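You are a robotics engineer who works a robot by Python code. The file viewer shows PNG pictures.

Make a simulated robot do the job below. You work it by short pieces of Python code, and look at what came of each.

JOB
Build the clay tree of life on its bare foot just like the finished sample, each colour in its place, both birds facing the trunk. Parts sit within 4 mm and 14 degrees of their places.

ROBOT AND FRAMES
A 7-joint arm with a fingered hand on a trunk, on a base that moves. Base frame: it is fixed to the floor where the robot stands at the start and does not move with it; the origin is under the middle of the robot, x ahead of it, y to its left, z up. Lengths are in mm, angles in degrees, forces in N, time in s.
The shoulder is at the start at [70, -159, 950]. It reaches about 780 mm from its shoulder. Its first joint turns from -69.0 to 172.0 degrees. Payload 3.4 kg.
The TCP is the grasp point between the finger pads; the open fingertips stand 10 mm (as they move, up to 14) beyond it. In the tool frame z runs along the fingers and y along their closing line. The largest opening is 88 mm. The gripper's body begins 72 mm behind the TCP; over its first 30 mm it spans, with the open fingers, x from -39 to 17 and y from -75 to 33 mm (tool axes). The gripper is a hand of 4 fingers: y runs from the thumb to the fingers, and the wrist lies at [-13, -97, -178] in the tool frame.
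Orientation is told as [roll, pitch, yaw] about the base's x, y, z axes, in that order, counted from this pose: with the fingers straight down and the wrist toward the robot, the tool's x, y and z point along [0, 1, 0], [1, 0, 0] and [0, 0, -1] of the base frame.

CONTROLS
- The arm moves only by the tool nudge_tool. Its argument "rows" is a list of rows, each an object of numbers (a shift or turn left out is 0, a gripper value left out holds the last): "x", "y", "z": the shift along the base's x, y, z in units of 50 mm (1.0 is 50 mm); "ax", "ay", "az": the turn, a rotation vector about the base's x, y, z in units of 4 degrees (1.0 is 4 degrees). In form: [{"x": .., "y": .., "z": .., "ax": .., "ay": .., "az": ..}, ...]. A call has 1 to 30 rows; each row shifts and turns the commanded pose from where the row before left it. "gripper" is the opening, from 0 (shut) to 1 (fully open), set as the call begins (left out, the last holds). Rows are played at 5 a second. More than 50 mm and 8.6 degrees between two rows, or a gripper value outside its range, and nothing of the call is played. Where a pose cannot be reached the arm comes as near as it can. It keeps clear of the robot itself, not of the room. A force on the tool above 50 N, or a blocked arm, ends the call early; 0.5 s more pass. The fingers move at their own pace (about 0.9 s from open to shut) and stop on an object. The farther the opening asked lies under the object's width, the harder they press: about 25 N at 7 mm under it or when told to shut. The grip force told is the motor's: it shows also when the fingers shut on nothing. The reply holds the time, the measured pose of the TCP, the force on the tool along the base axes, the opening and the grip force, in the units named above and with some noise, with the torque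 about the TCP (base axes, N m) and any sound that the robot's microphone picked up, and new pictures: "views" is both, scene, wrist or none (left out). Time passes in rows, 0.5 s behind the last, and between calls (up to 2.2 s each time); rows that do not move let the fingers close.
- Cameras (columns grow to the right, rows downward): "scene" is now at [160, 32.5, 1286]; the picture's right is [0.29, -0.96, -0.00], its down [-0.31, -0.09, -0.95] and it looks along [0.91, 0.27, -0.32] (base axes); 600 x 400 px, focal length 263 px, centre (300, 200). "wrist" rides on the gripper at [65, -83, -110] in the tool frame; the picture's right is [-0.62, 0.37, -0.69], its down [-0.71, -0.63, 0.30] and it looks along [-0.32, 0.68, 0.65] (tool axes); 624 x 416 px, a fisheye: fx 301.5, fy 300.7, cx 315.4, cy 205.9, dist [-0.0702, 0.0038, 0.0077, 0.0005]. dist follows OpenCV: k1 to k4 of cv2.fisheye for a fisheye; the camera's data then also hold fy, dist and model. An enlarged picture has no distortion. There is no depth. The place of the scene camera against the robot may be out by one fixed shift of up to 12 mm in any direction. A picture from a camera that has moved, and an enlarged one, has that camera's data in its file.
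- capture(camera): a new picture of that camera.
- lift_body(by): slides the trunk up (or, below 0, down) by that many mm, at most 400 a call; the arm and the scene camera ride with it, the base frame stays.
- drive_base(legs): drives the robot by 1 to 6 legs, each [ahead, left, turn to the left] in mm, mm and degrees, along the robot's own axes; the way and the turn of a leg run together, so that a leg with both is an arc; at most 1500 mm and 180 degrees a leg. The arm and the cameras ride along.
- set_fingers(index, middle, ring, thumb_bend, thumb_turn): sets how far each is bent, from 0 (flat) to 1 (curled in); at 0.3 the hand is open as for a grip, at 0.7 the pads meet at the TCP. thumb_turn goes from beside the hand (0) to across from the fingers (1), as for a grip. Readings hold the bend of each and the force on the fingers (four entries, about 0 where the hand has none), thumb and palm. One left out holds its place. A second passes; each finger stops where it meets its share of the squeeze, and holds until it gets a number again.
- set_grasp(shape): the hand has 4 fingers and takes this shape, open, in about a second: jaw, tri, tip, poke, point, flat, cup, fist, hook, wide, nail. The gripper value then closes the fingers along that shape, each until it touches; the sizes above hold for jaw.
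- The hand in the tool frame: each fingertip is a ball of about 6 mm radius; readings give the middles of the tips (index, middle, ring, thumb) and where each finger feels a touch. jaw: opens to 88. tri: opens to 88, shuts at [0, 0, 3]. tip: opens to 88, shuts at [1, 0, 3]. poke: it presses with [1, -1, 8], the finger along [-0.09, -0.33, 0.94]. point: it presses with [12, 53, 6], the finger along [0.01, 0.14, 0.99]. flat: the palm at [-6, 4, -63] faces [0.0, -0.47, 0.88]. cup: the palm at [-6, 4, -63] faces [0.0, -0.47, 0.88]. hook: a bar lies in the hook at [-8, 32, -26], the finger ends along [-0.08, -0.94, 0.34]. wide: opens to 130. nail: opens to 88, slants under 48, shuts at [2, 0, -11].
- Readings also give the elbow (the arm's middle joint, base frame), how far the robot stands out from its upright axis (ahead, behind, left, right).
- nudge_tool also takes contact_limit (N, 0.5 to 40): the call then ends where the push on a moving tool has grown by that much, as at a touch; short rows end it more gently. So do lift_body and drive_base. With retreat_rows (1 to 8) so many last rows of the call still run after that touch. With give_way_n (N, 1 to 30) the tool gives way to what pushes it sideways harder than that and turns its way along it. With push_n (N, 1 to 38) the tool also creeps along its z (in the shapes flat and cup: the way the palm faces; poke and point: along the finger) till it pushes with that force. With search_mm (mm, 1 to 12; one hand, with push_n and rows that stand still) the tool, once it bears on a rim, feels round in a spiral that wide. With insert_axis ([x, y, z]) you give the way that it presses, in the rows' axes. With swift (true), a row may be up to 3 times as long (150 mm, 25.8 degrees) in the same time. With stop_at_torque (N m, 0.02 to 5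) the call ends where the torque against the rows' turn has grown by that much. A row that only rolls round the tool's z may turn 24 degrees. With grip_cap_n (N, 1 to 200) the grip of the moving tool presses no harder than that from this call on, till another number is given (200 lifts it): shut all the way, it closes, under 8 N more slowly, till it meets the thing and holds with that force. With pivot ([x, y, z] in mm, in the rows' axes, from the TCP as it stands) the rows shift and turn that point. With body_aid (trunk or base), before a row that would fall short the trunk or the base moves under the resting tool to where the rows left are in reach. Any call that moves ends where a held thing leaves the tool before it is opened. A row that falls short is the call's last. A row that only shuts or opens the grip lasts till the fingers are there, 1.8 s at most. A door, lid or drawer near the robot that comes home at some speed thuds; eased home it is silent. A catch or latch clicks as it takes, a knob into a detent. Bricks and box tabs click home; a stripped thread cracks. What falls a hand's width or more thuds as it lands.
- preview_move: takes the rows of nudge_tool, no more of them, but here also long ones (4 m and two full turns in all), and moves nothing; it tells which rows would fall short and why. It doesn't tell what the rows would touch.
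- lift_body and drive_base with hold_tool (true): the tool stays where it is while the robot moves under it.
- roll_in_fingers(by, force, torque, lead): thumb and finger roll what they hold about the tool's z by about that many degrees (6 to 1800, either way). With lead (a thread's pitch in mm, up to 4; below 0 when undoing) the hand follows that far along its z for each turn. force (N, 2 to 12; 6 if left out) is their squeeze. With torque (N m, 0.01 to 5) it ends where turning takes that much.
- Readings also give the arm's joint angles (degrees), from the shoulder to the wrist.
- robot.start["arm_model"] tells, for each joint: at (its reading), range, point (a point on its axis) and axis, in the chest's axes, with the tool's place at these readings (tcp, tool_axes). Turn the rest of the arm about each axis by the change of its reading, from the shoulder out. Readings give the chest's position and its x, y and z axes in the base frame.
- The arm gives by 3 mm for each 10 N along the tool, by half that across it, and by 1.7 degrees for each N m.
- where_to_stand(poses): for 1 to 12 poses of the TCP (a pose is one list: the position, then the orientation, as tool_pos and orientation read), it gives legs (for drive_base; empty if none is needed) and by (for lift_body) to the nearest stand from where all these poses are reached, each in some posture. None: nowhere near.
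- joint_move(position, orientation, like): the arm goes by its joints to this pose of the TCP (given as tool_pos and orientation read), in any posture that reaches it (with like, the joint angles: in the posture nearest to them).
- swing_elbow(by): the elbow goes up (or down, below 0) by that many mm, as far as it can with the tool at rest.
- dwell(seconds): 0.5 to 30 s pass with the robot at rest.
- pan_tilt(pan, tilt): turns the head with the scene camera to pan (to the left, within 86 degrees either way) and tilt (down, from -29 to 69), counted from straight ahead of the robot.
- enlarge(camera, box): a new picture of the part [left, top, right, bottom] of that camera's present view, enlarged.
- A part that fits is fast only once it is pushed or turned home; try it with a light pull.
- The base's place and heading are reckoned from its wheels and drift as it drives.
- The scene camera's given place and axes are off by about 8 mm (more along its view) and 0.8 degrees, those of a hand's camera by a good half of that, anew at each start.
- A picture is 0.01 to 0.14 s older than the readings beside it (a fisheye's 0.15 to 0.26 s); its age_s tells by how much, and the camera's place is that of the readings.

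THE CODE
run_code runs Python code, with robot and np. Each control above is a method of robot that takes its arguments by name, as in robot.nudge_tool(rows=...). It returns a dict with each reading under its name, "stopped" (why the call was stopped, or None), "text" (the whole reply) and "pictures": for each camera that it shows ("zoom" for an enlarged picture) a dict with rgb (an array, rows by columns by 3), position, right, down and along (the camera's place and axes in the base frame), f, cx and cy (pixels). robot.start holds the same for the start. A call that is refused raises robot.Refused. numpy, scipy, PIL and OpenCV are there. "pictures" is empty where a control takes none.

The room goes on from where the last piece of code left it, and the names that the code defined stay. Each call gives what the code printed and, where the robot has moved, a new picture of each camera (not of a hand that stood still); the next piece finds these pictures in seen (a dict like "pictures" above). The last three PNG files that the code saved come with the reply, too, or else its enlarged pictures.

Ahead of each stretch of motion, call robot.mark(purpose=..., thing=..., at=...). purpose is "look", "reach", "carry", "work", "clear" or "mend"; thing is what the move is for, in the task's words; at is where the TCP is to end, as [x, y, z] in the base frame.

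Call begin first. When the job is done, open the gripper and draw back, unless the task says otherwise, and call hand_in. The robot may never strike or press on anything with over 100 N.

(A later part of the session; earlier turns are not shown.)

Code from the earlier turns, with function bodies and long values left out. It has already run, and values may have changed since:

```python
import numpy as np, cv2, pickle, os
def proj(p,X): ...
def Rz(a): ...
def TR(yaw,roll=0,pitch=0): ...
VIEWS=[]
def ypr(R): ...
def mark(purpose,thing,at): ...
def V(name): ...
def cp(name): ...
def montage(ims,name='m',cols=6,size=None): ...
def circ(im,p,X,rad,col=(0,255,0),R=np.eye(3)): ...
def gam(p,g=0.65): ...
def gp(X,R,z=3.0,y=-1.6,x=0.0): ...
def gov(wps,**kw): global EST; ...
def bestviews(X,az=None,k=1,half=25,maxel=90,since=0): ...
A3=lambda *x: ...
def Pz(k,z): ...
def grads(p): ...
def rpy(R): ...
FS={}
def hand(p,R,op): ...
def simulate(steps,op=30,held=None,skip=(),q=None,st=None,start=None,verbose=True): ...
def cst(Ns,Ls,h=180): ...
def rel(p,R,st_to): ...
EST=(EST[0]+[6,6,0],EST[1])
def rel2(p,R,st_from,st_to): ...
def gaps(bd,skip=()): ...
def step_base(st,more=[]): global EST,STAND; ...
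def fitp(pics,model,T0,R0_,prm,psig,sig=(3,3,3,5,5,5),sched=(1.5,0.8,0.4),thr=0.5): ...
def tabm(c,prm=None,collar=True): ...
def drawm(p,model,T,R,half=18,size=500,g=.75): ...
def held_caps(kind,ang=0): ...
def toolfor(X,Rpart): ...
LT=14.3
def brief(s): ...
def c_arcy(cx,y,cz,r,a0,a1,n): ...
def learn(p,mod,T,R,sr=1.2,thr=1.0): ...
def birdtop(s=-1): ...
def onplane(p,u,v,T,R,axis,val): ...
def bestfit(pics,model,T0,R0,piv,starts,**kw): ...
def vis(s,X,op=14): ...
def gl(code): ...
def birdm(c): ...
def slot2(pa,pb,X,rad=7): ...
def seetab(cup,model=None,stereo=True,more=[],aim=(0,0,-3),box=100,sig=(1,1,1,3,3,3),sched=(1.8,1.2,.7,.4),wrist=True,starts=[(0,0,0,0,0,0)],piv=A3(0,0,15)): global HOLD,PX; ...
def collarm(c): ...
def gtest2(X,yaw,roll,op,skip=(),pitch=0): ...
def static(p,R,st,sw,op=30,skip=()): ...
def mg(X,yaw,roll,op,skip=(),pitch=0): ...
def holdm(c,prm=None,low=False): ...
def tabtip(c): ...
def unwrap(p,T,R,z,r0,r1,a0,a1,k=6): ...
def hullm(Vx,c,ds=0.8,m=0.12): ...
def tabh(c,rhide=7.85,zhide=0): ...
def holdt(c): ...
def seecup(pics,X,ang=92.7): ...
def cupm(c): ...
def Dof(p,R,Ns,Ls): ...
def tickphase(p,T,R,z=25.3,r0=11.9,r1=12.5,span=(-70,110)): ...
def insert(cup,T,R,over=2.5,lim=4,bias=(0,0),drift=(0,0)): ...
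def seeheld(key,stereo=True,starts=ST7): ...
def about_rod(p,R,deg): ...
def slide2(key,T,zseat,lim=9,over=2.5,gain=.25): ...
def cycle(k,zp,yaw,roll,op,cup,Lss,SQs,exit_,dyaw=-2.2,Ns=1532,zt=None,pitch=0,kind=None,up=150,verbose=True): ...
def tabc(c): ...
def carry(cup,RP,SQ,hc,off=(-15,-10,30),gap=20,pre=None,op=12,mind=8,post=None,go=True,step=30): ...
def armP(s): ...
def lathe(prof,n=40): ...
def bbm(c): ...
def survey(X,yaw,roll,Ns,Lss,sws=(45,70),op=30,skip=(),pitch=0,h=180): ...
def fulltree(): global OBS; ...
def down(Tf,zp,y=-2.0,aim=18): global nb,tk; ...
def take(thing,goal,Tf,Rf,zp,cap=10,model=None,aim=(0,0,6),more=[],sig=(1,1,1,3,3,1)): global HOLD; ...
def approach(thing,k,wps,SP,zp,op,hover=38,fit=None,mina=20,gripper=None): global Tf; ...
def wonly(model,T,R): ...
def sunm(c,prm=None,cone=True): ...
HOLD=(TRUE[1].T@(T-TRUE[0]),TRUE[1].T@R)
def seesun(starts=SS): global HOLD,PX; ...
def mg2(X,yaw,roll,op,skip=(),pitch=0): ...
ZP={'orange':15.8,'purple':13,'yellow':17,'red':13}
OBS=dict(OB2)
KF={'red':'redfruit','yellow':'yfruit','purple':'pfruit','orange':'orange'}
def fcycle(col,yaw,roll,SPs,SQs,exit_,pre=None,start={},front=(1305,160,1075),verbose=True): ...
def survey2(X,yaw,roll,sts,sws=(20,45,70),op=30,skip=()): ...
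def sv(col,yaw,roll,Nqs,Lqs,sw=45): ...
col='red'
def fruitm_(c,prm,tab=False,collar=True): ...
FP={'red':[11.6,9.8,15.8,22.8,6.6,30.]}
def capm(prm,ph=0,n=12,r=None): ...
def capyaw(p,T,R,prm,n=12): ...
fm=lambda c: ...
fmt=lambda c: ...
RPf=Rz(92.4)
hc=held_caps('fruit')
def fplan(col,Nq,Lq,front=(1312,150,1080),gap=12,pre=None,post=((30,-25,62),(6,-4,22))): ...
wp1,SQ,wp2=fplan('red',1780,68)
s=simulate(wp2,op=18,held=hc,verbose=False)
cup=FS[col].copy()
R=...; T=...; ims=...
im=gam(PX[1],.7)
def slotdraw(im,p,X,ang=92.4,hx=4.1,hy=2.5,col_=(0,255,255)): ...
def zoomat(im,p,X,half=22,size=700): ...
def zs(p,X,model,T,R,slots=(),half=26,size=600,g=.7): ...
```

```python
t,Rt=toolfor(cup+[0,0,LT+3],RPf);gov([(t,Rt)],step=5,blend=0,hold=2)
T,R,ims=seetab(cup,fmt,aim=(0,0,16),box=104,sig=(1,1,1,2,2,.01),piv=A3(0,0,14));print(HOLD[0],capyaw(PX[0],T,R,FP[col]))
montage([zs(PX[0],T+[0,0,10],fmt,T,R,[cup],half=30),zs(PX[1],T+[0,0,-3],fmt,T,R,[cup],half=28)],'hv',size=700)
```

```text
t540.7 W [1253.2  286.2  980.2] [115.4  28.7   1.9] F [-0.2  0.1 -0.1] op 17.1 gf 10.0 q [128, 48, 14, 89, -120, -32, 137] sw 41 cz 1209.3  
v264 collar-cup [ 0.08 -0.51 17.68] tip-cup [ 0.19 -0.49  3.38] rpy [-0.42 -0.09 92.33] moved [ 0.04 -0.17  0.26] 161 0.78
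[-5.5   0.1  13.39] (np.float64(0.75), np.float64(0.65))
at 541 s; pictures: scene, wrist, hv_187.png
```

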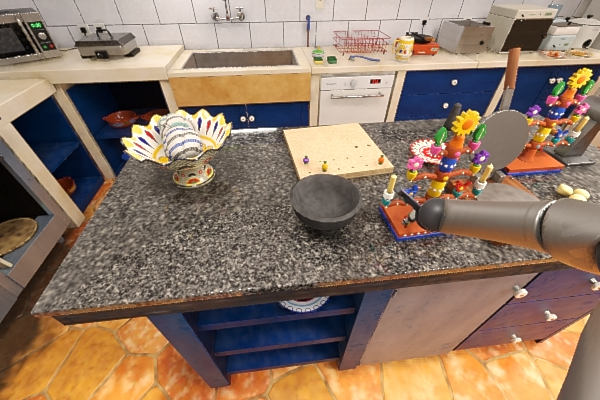

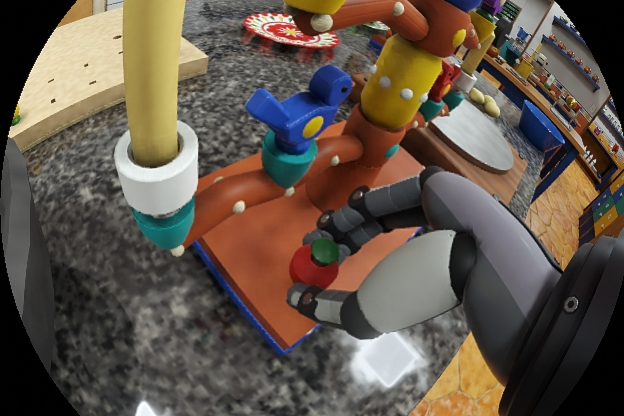

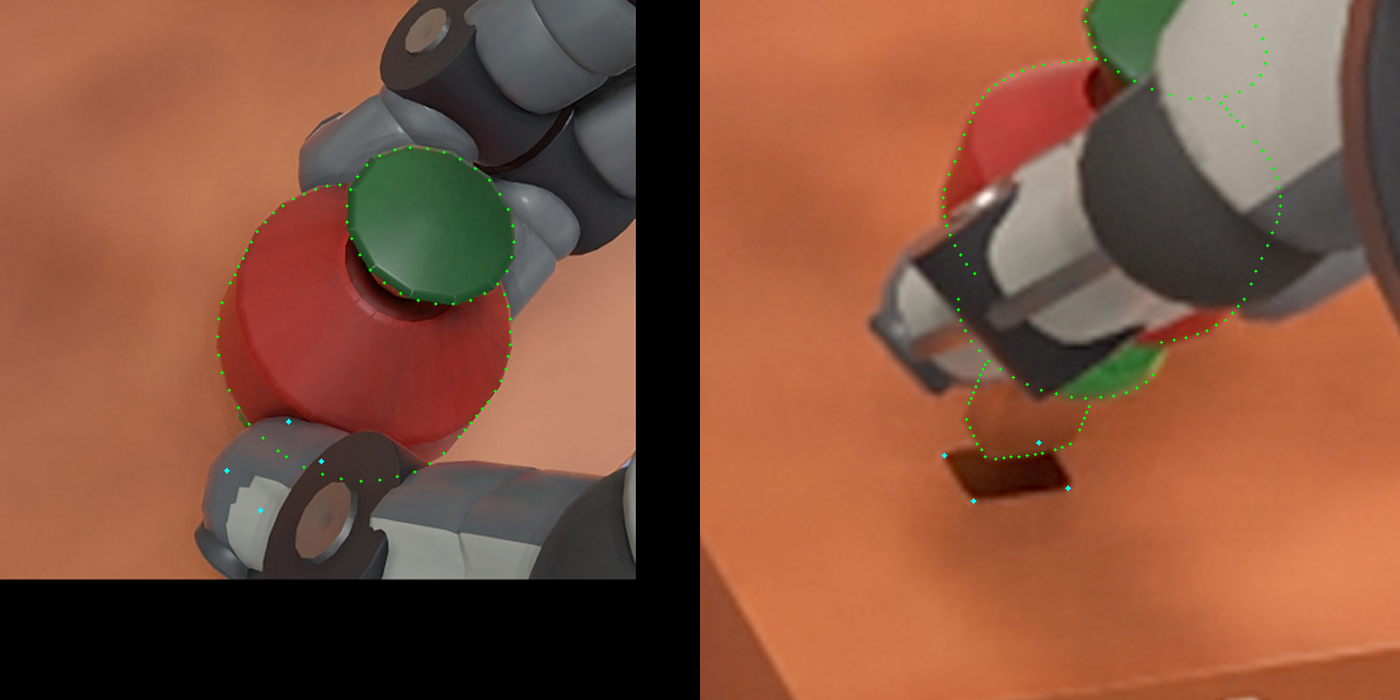

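```python
r=insert(cup,T,R,over=1.2,lim=3)
fm=lambda c:fruitm_(c,FP[col])
T,R,ims=seetab(cup,fm,aim=(0,0,16),box=104,sig=(1,1,1,2,2,.01),piv=A3(0,0,14));print(HOLD[0],capyaw(PX[0],T,R,FP[col]))
montage([zs(PX[0],T+[0,0,10],fm,T,R,[],half=30),zs(PX[1],T+[0,0,8],fm,T,R,[],half=28)],'hv',size=700)
```

```text
t542.5 W [1254.5  287.3  964.1] [115.4  28.7   1.8] F [-0.6  0.6  1.7] op 17.1 gf 9.9 q [124, 48, 15, 88, -124, -31, 141] sw 40 cz 1209.4  
insert: stopped None force [-0.68, 0.44, 1.7] ff [6.8, 4.5, 0.0, 0.0, 9.1, 0.0]
v266 collar-cup [-0.12  0.3  -0.01] tip-cup [ -0.09   0.35 -14.31] rpy [-0.16 -0.16 92.34] moved [-0.12  0.37 -0.48] 141 0.71
[-5.76  0.5  13.77] (np.float64(0.5), np.float64(0.64))
at 543 s; pictures: scene, wrist, hv_188.png
```

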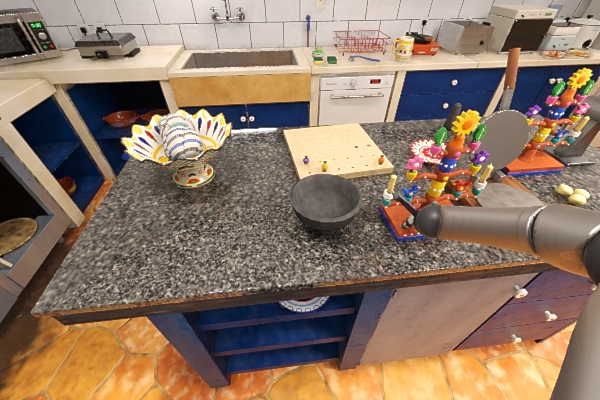

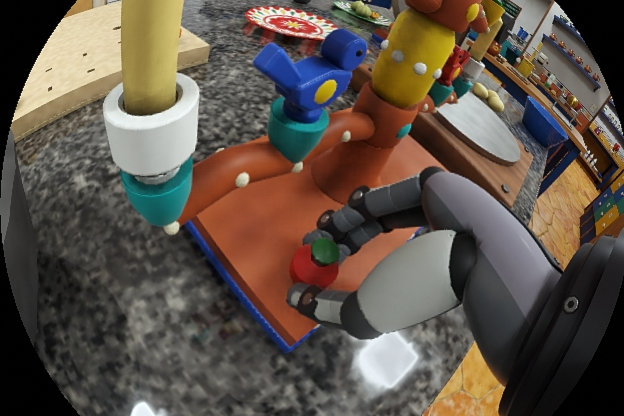

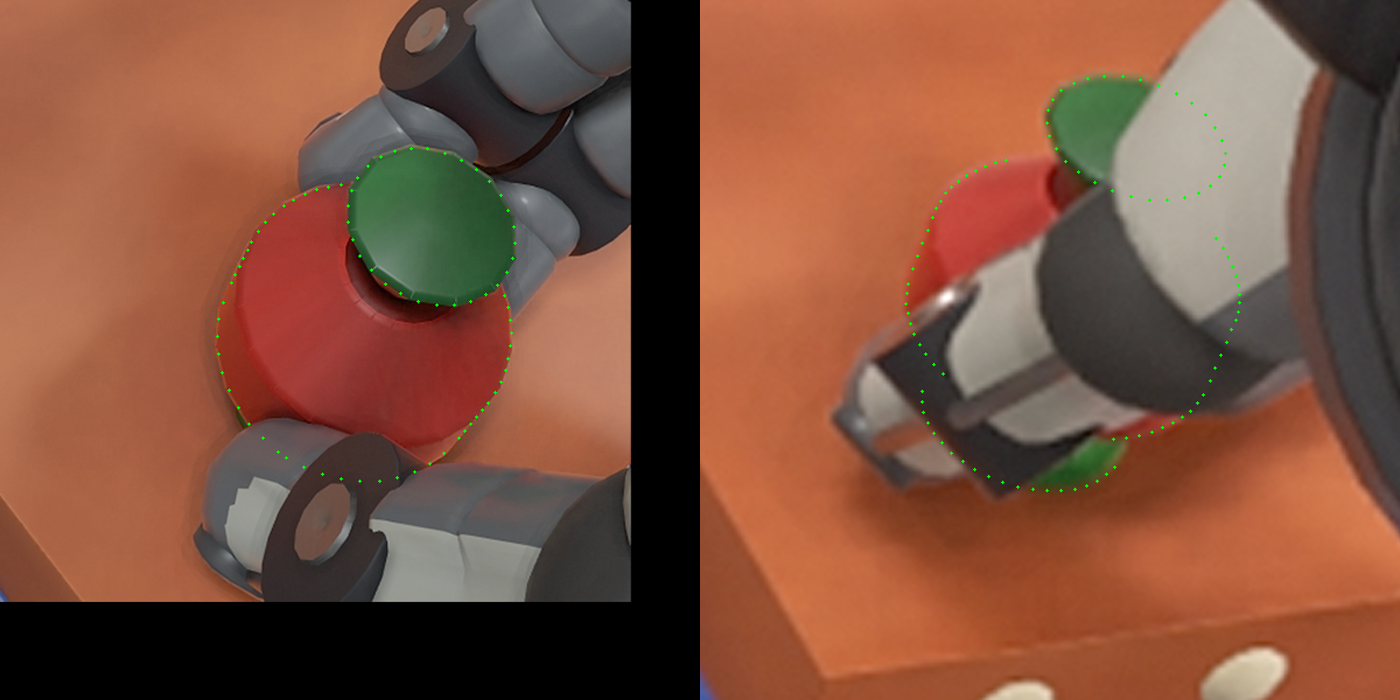

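```python
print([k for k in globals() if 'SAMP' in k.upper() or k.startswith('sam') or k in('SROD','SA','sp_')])
print([(v['name'],v['cam'],len(v['pics'])) for v in VIEWS[:40]])
import glob,os
print(sorted(glob.glob('*.png'),key=os.path.getmtime)[:60])
```

```text
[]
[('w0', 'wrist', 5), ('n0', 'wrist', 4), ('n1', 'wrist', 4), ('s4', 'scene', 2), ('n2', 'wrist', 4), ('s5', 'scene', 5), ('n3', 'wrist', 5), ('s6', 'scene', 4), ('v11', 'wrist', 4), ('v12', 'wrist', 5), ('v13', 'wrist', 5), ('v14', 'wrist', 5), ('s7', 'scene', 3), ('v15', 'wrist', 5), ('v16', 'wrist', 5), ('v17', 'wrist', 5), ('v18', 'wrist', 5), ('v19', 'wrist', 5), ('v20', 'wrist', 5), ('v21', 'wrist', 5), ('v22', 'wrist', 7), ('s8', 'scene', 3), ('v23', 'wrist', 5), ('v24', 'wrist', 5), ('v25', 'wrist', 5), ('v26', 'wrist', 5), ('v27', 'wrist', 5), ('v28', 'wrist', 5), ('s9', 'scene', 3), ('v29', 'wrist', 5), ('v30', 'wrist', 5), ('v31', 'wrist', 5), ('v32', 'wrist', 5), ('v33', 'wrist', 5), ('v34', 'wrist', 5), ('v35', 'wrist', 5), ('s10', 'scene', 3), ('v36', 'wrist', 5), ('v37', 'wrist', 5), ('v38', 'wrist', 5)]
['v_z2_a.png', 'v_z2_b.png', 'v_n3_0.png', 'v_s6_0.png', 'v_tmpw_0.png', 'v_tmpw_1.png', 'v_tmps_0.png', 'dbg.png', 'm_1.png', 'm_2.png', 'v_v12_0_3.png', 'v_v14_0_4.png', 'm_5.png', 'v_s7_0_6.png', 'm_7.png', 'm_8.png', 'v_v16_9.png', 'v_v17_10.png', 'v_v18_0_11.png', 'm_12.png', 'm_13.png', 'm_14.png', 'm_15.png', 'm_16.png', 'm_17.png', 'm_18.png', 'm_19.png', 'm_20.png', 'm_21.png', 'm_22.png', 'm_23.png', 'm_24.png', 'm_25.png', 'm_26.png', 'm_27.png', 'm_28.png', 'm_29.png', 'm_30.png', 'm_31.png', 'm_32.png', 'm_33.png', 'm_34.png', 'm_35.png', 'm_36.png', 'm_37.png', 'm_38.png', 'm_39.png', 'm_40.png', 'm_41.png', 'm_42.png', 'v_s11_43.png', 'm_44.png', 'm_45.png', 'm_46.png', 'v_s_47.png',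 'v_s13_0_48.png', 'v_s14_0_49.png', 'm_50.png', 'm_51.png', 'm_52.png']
at 543 s; pictures: none, as the robot has not moved
```

```python
ims=[V(n)['base']['rgb'] for n in ('w0','n0','n1','s4','n2','s5','n3','s6')]
montage([cv2.resize(i,(600,400)) for i in ims]+[robot.start['pictures']['scene']['rgb']],'early',cols=3,size=400)
for n in ('s4','s5','s6'): print(n,V(n).get('C'))
```

```text
s4 [ 407.39  176.99 1547.79]
s5 [ 395.54  139.72 1485.53]
s6 [ 395.46  139.17 1485.24]
at 543 s; pictures: early_189.png
```

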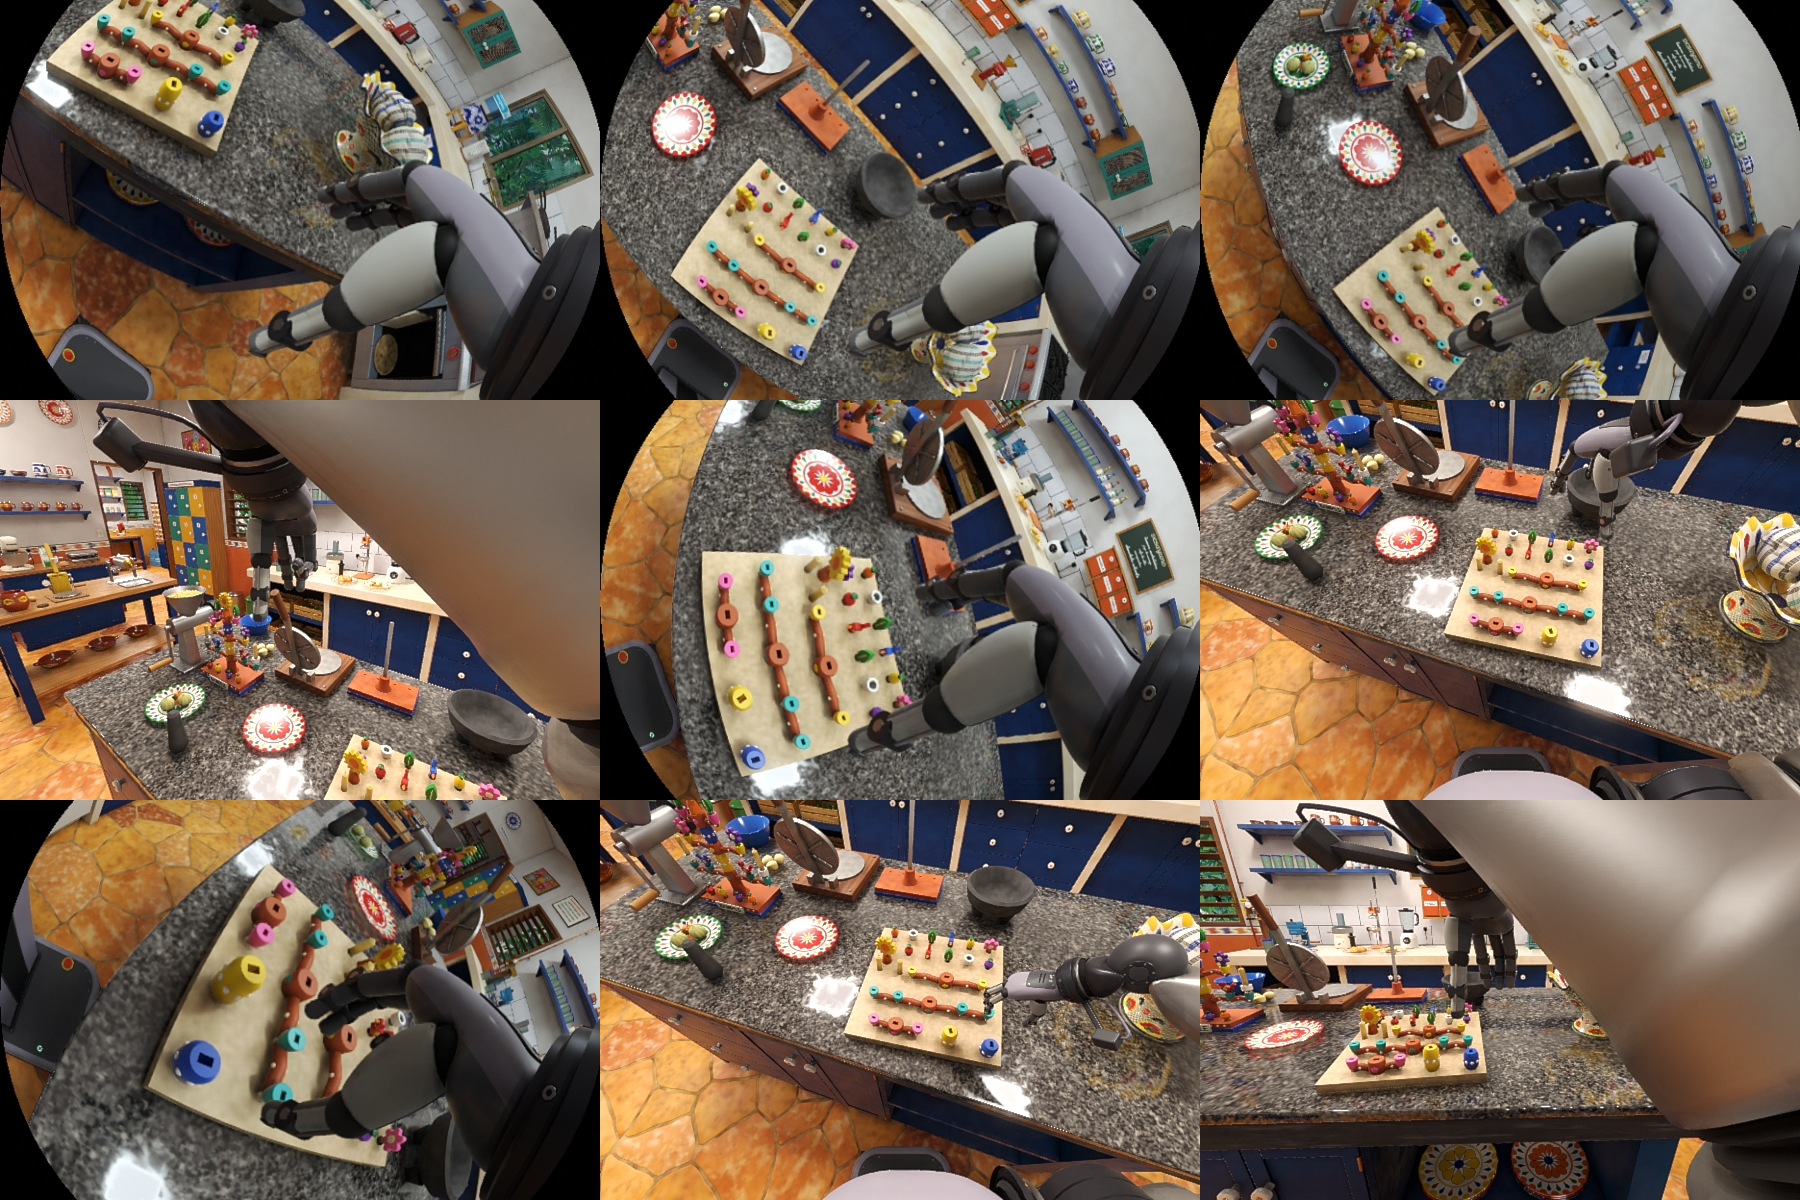

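```python
ims=V('s4')['pics']+V('s5')['pics']
montage([cv2.resize(gam(i,.75),(600,int(600*i['rgb'].shape[0]/i['rgb'].shape[1]))) for i in ims],'early',cols=3,size=420)
print([i['rgb'].shape for i in ims]); print([k for k in SNAPS] if 'SNAPS' in globals() else '')
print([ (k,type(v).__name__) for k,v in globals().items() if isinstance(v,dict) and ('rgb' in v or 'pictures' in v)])
```

```text
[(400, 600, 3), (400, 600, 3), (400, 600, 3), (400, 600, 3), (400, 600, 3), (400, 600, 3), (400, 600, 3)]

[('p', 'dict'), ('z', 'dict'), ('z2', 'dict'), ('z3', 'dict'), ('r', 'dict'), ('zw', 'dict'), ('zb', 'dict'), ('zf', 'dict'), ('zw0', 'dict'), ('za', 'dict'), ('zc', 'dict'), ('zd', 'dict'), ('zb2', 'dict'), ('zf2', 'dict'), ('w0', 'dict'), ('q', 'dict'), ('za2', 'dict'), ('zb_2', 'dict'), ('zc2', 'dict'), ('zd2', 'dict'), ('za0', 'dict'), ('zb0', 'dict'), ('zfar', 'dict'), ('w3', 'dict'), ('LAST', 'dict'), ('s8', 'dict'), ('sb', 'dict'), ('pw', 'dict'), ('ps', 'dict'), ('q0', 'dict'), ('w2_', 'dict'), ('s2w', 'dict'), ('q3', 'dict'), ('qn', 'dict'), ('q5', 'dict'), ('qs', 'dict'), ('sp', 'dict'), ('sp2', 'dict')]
at 543 s; pictures: early_190.png
```

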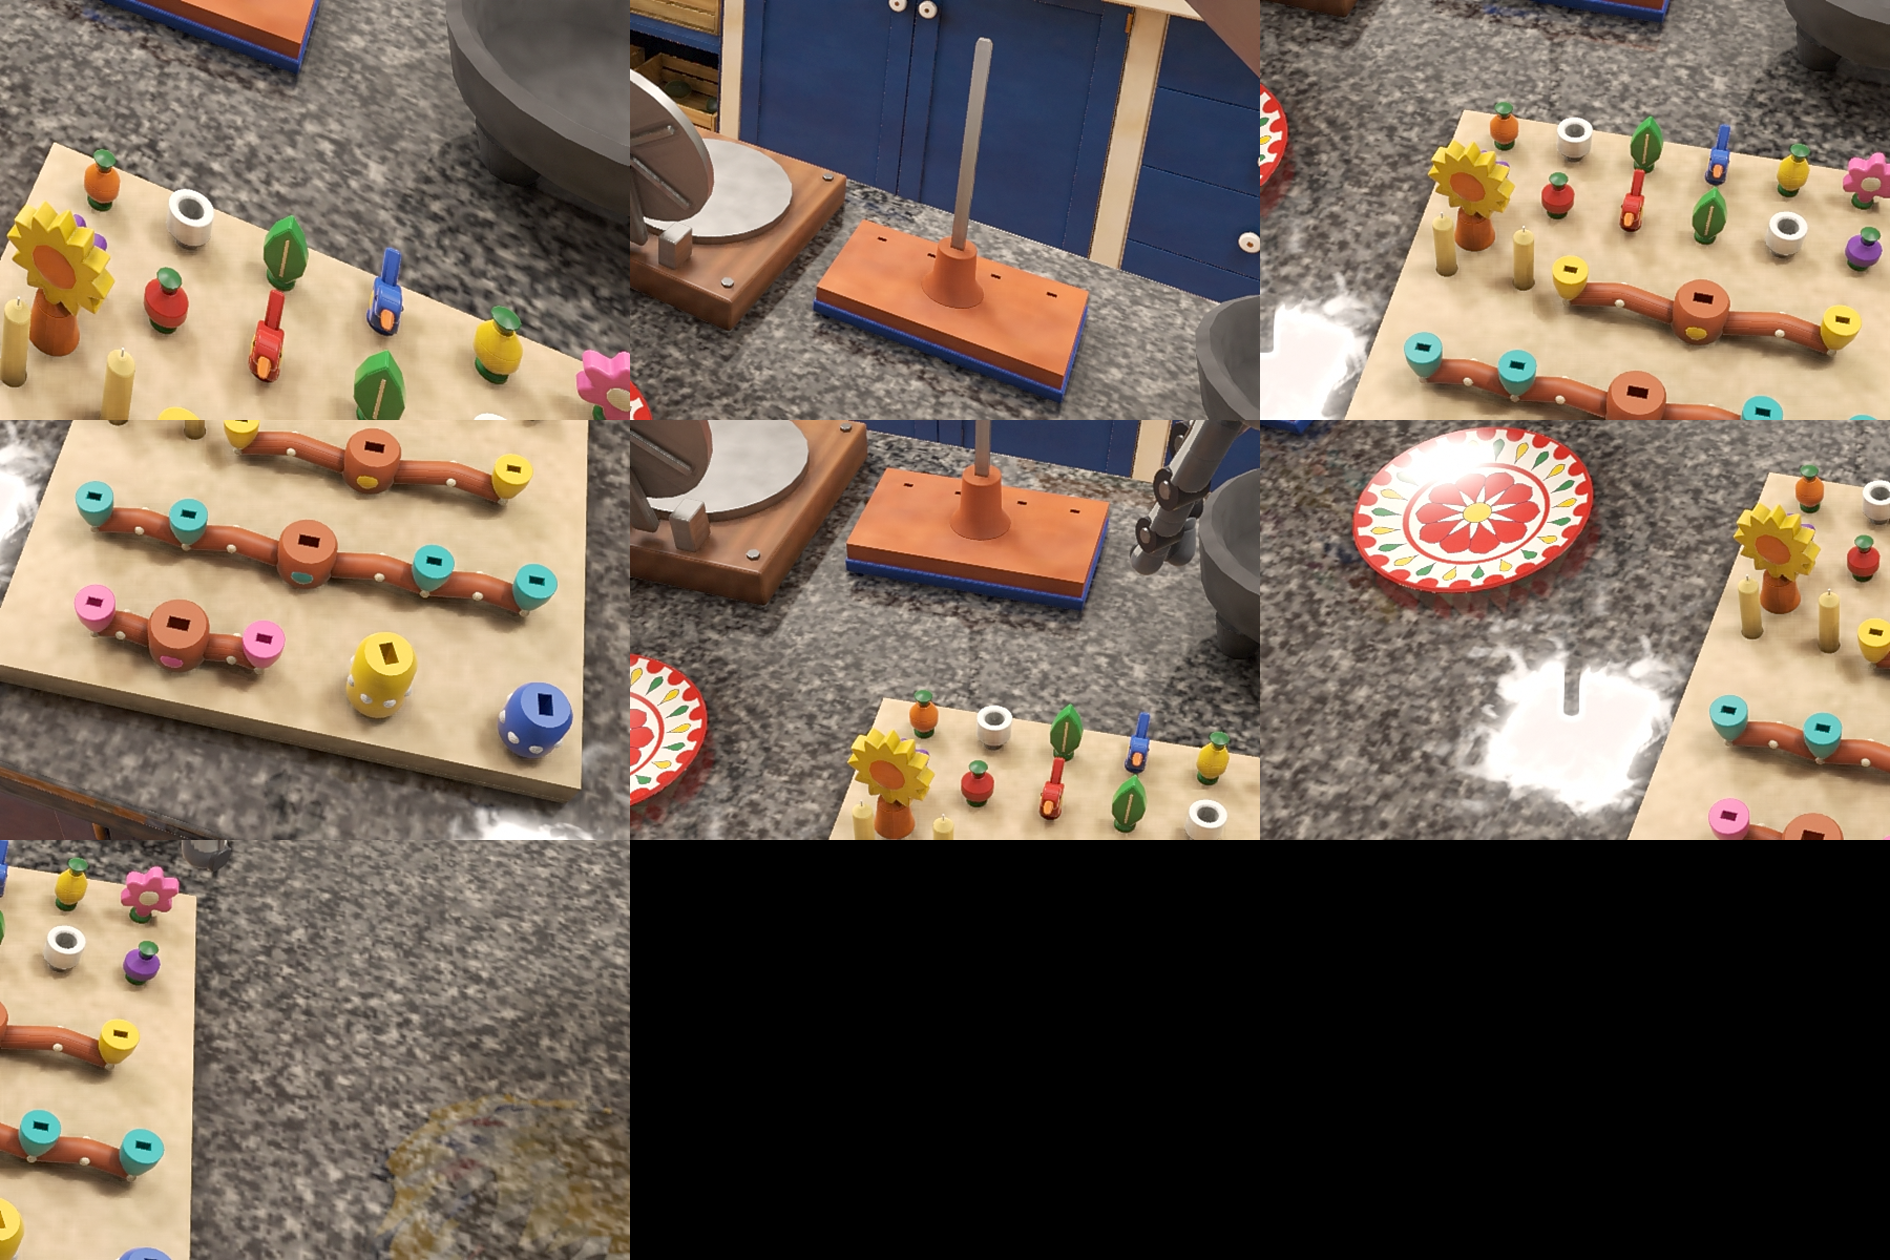

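```python
ns=['z','z2','z3','zw','zb','zf','zw0','za','zc','zd','zb2','zf2','za2','zb_2','zc2','zd2','za0','zb0','zfar']
ims=[]
for n in ns:
    d=globals()[n]
    if 'rgb' in d:
        im=cv2.resize(gam(d,.8),(450,300));cv2.putText(im,n,(5,20),cv2.FONT_HERSHEY_PLAIN,1.5,(0,255,0),2);ims.append(im)
montage(ims,'early',cols=4,size=300)
```

```text
at 543 s; pictures: early_191.png
```

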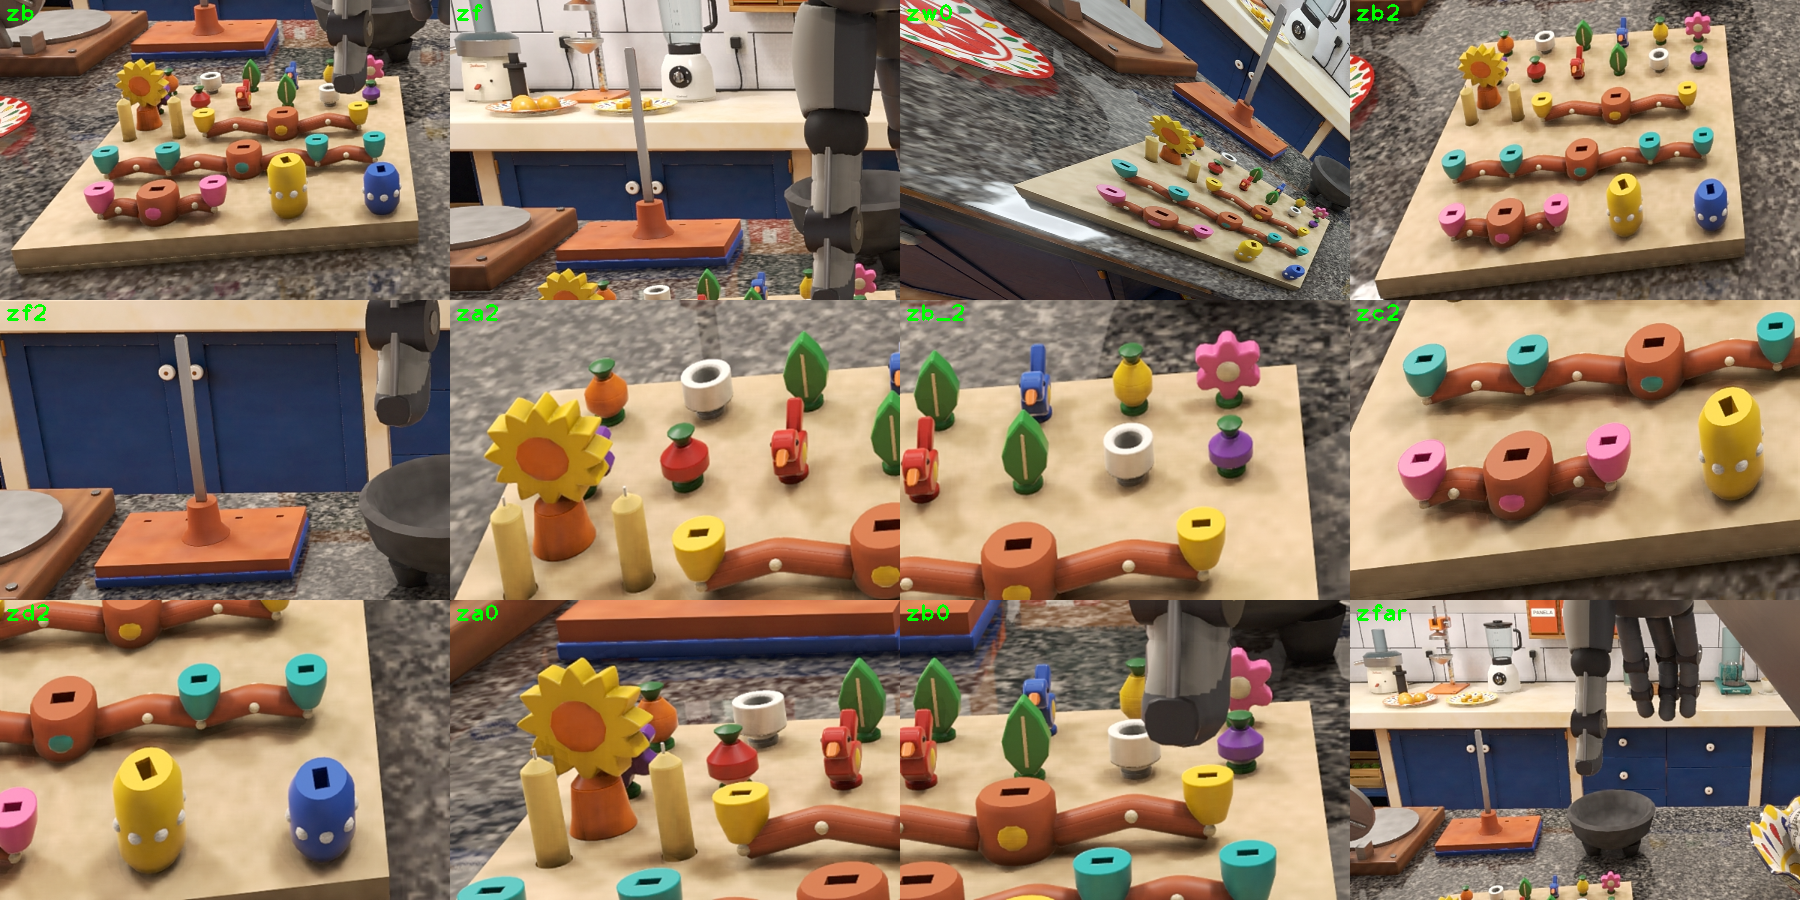

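```python
ims=[]
for n in ns:
    d=globals()[n]
    if 'rgb' not in d:
        im=cv2.resize(gam(list(d['pictures'].values())[0],.8),(600,400));cv2.putText(im,n,(5,20),cv2.FONT_HERSHEY_PLAIN,1.5,(0,255,0),2);ims.append(im)
b=V('s4')['base']['rgb'];ims.append(cv2.resize(b[185:305,150:330],(600,400),interpolation=cv2.INTER_CUBIC))
b=V('s5')['base']['rgb'];ims.append(cv2.resize(b[10:130,40:220],(600,400),interpolation=cv2.INTER_CUBIC))
montage(ims,'early',cols=3,size=400)
```

```text
at 543 s; pictures: early_192.png
```

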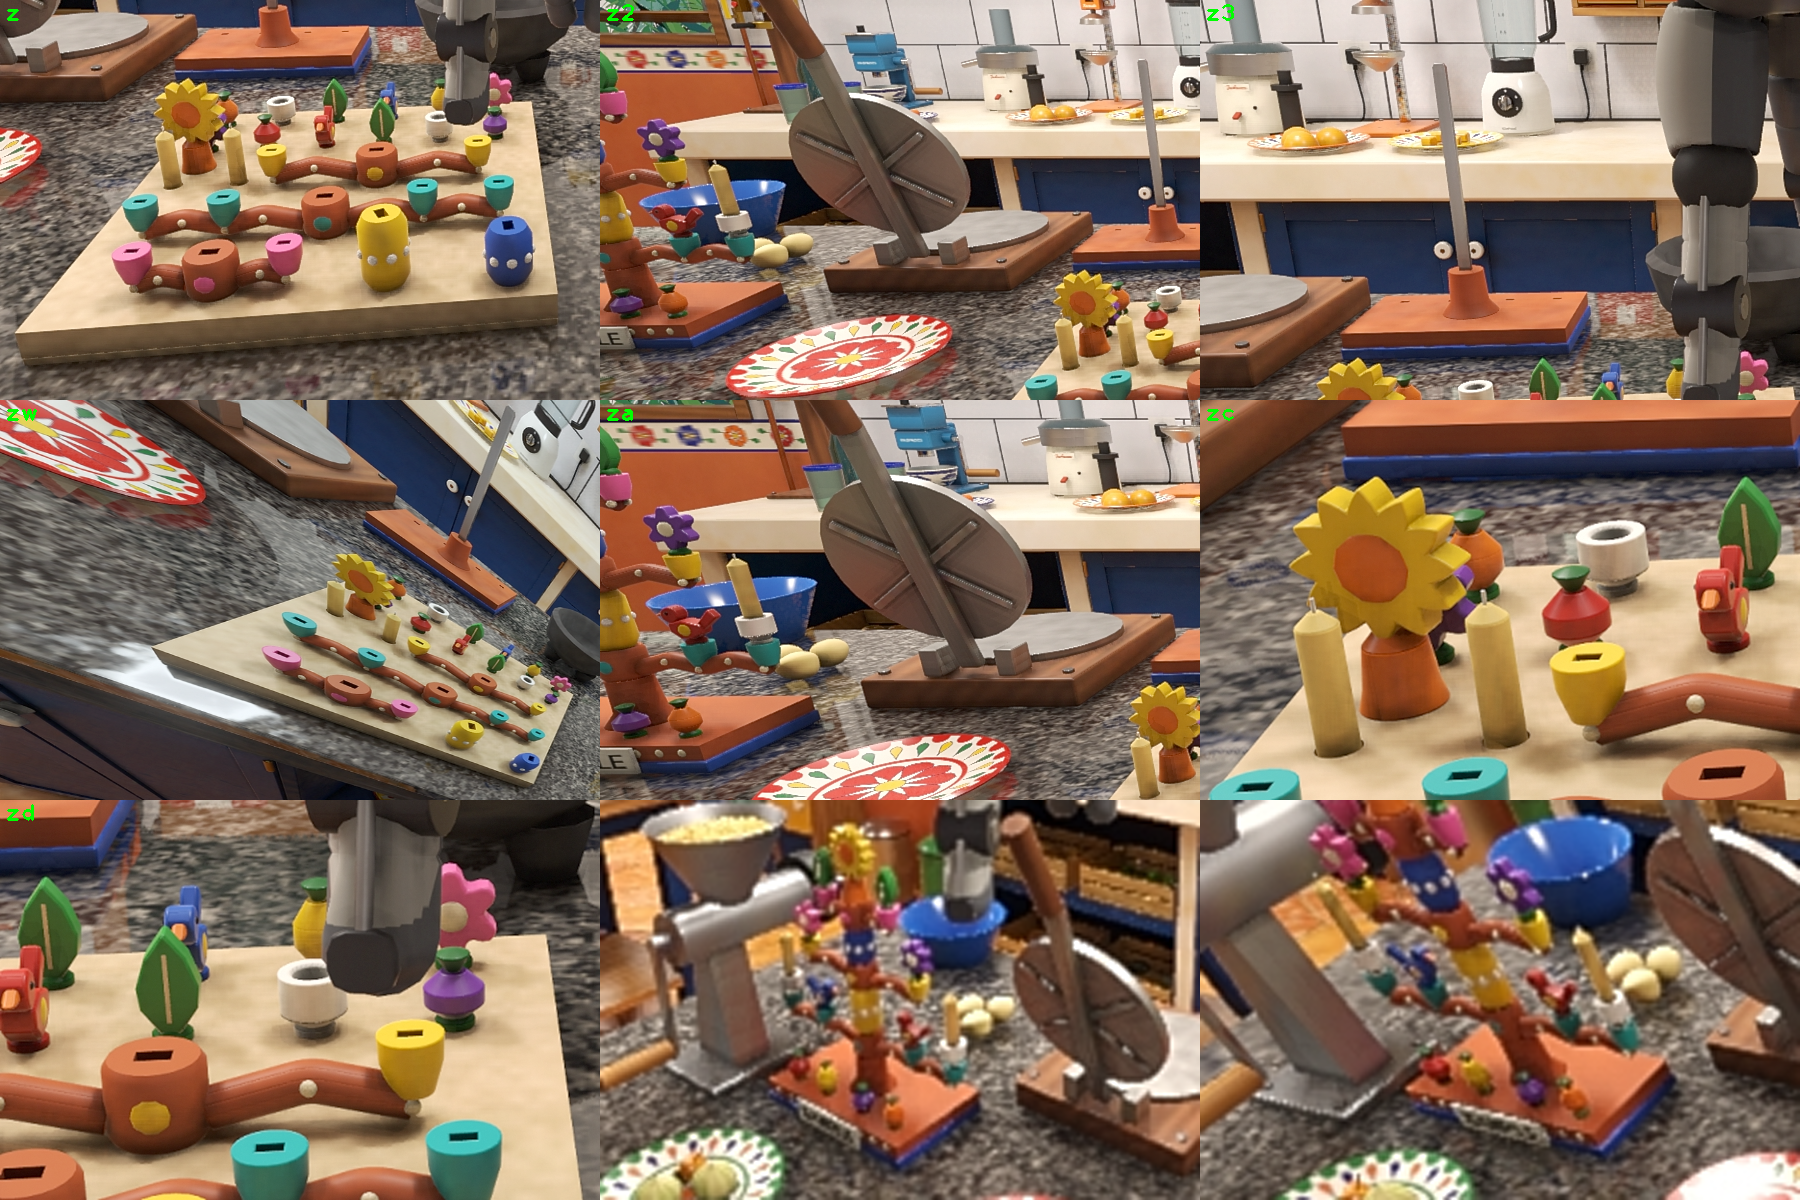

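```python
FT={};ims=[]
for c_,st_ in (('yellow',[10.8,13,22,30,6.6,37]),('purple',[11.7,10.6,16,23,6.6,30]),('orange',[10.8,12,20,28,6.6,35])):
    X=Pz(KF[c_],950.)+[-.8,.3,0];bv=bestviews(X+[0,0,15],k=6,maxel=45,since=60);print(c_,bv)
    pics=[cp(a) for a,e in bv]
    T_,R_,prm,i_=fitp(pics,fruitm_,X,Rz(94.6),st_,[.5,1.5,1.5,1.5,.5,2],sig=(2,2,.1,1,1,.01),sched=(2,1.5,1,.6,.4));print(T_.round(2),rpy(R_),prm.round(2),i_)
    FP[c_]=prm;FT[c_]=T_;ims+=[drawm(q,lambda c:fruitm_(c,prm),T_,R_) for q in pics[:4]]
montage(ims,'ff',cols=4,size=450)
```

```text
yellow [('v151_0', 42), ('v150_4', 28), ('v148_4', 37), ('v199_1', 45), ('v81_3', 26), ('v79_4', 28)]
[957.66 114.93 950.44] [ 0.18 -0.07 94.6 ] [10.62 12.55 21.72 31.75  6.71 38.49] {'n': 526, 'inl': 0.87}
purple [('v213_1', 30), ('v56_6', 20), ('v57_6', 20), ('v55_6', 21), ('v96_3', 21), ('v127_3', 27)]
[903.04  56.84 950.41] [ 0.04  0.17 94.6 ] [11.7   9.89 16.   22.81  6.61 29.68] {'n': 612, 'inl': 0.91}
orange [('v213_4', 21), ('v148_4', 19), ('v211_4', 29), ('v151_4', 22), ('v214_4', 33), ('s357_0', 40)]
[939.77 328.94 950.21] [ 0.15 -0.68 94.6 ] [10.69 11.37 19.49 27.99  6.52 34.99] {'n': 697, 'inl': 0.93}
at 543 s; pictures: ff_193.png
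```

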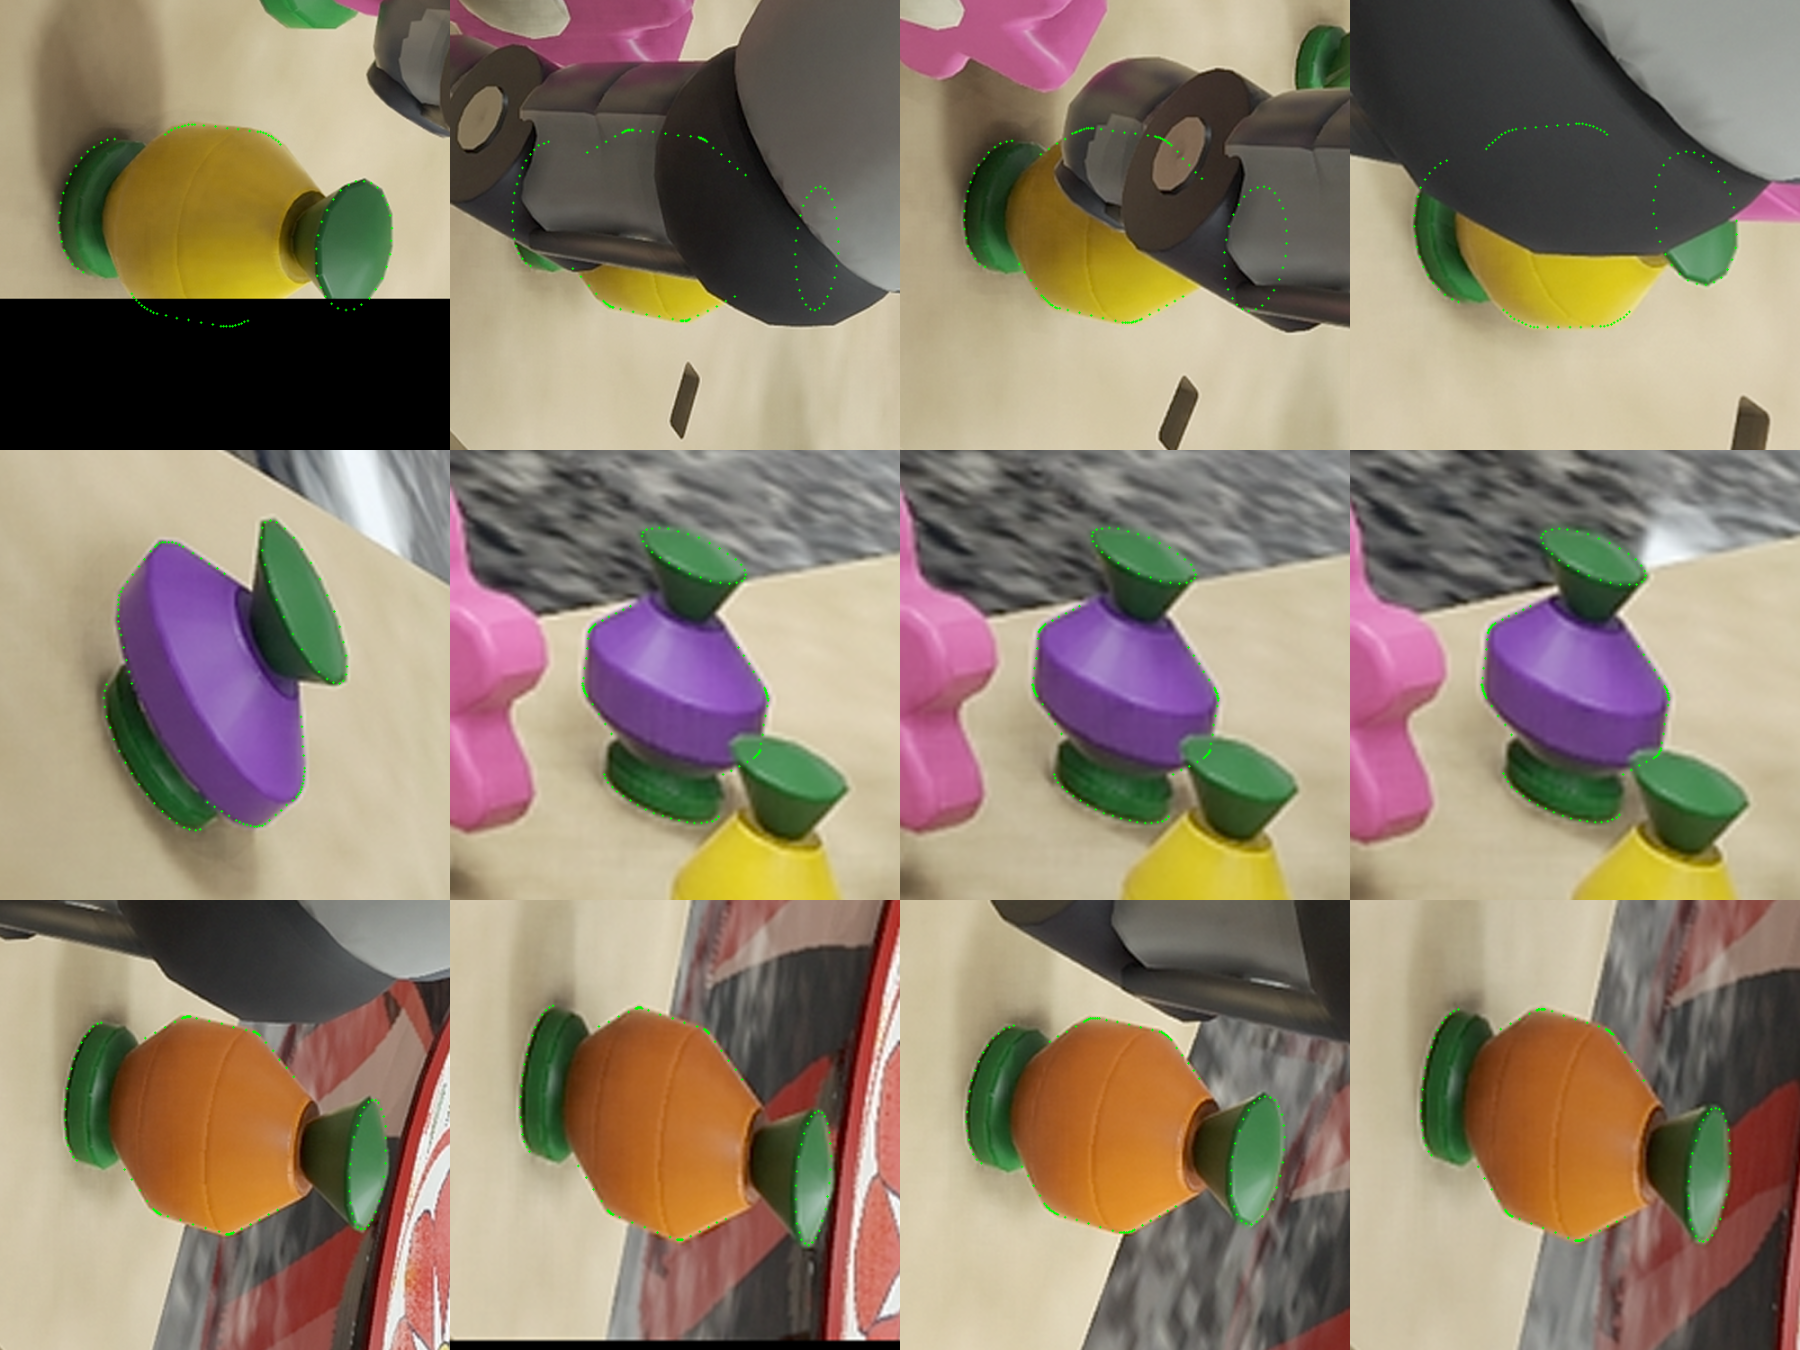

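```python
ZP.update(yellow=17.1,purple=13,orange=15.4)
def fshape(c,X):
    rb,z1,z2,z3,rc,zc=FP[c];P=lambda z:X+[0,0,z]
    return [(P(z1+1),P(z2-1),rb+.3),(P(z3-2),P(zc-2.5),7)]
OBS['Fred']=fshape('red',FS['red'])
print(OBS['stub'])
for yaw in (92,99,106,113):
    for roll in (28,32,36):
        o=[]
        for op in (16,26):
            R_=TR(yaw,roll,1);gs={}
            for dz in (0,15,30):
                for k_,x in gaps(hand(gp(FS['yellow']+[0,0,17.1+dz],R_,y=-1),R_,op)).items():
                    if k_!='floor' and (k_ not in gs or x[0]<gs[k_][0]): gs[k_]=x
            o.append(sorted([(x[0],k_,x[1]) for k_,x in gs.items()])[:3])
        print(yaw,roll,o[1],o[0][0])
```

```text
[(array([1208.35,  364.15,  940.  ]), array([1208.35,  364.15,  990.  ]), 18.5), (array([1208.35,  364.15,  943.  ]), array([1208.35,  364.15,  944.  ]), 29.5)]
92 28 [(0, 'ARM-pinkfl', 'cam'), (1, 'ARM-yellow', 'cam'), (6, 'ARM-holder2', 'cam')] (0, 'ARM-pinkfl', 'cam')
92 32 [(9, 'ARM-pinkfl', 'cam'), (9, 'ARM-yellow', 'cam'), (9, 'Fred', 'thumb2')] (9, 'ARM-pinkfl', 'cam')
92 36 [(9, 'Fred', 'thumb2'), (11, 'stub', 'index1'), (11, 'teal', 'index1')] (12, 'stub', 'index1')
99 28 [(8, 'stub', 'index1'), (9, 'ARM-pinkfl', 'cam'), (9, 'teal', 'index1')] (9, 'ARM-pinkfl', 'cam')
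99 32 [(8, 'stub', 'index1'), (9, 'teal', 'index1'), (10, 'Fred', 'thumb1')] (11, 'stub', 'index1')
99 36 [(9, 'stub', 'index1'), (9, 'teal', 'index1'), (10, 'Fred', 'thumb1')] (11, 'stub', 'index1')
106 28 [(7, 'stub', 'index1'), (7, 'teal', 'index2'), (11, 'Fred', 'thumb1')] (8, 'teal', 'index2')
106 32 [(7, 'stub', 'index1'), (7, 'teal', 'index1'), (11, 'Fred', 'thumb1')] (9, 'teal', 'index1')
106 36 [(7, 'stub', 'index1'), (7, 'teal', 'index1'), (11, 'Fred', 'thumb1')] (10, 'stub', 'index1')
113 28 [(4, 'teal', 'index1'), (5, 'stub', 'index2'), (11, 'ybead', 'index3')] (6, 'teal', 'index2')
113 32 [(5, 'stub', 'index1'), (5, 'teal', 'index2'), (13, 'Fred', 'thumb1')] (7, 'teal', 'index2')
113 36 [(6, 'stub', 'index1'), (6, 'teal', 'index2'), (13, 'Fred', 'thumb1')] (8, 'stub', 'index2')
at 543 s; pictures: none, as the robot has not moved
```

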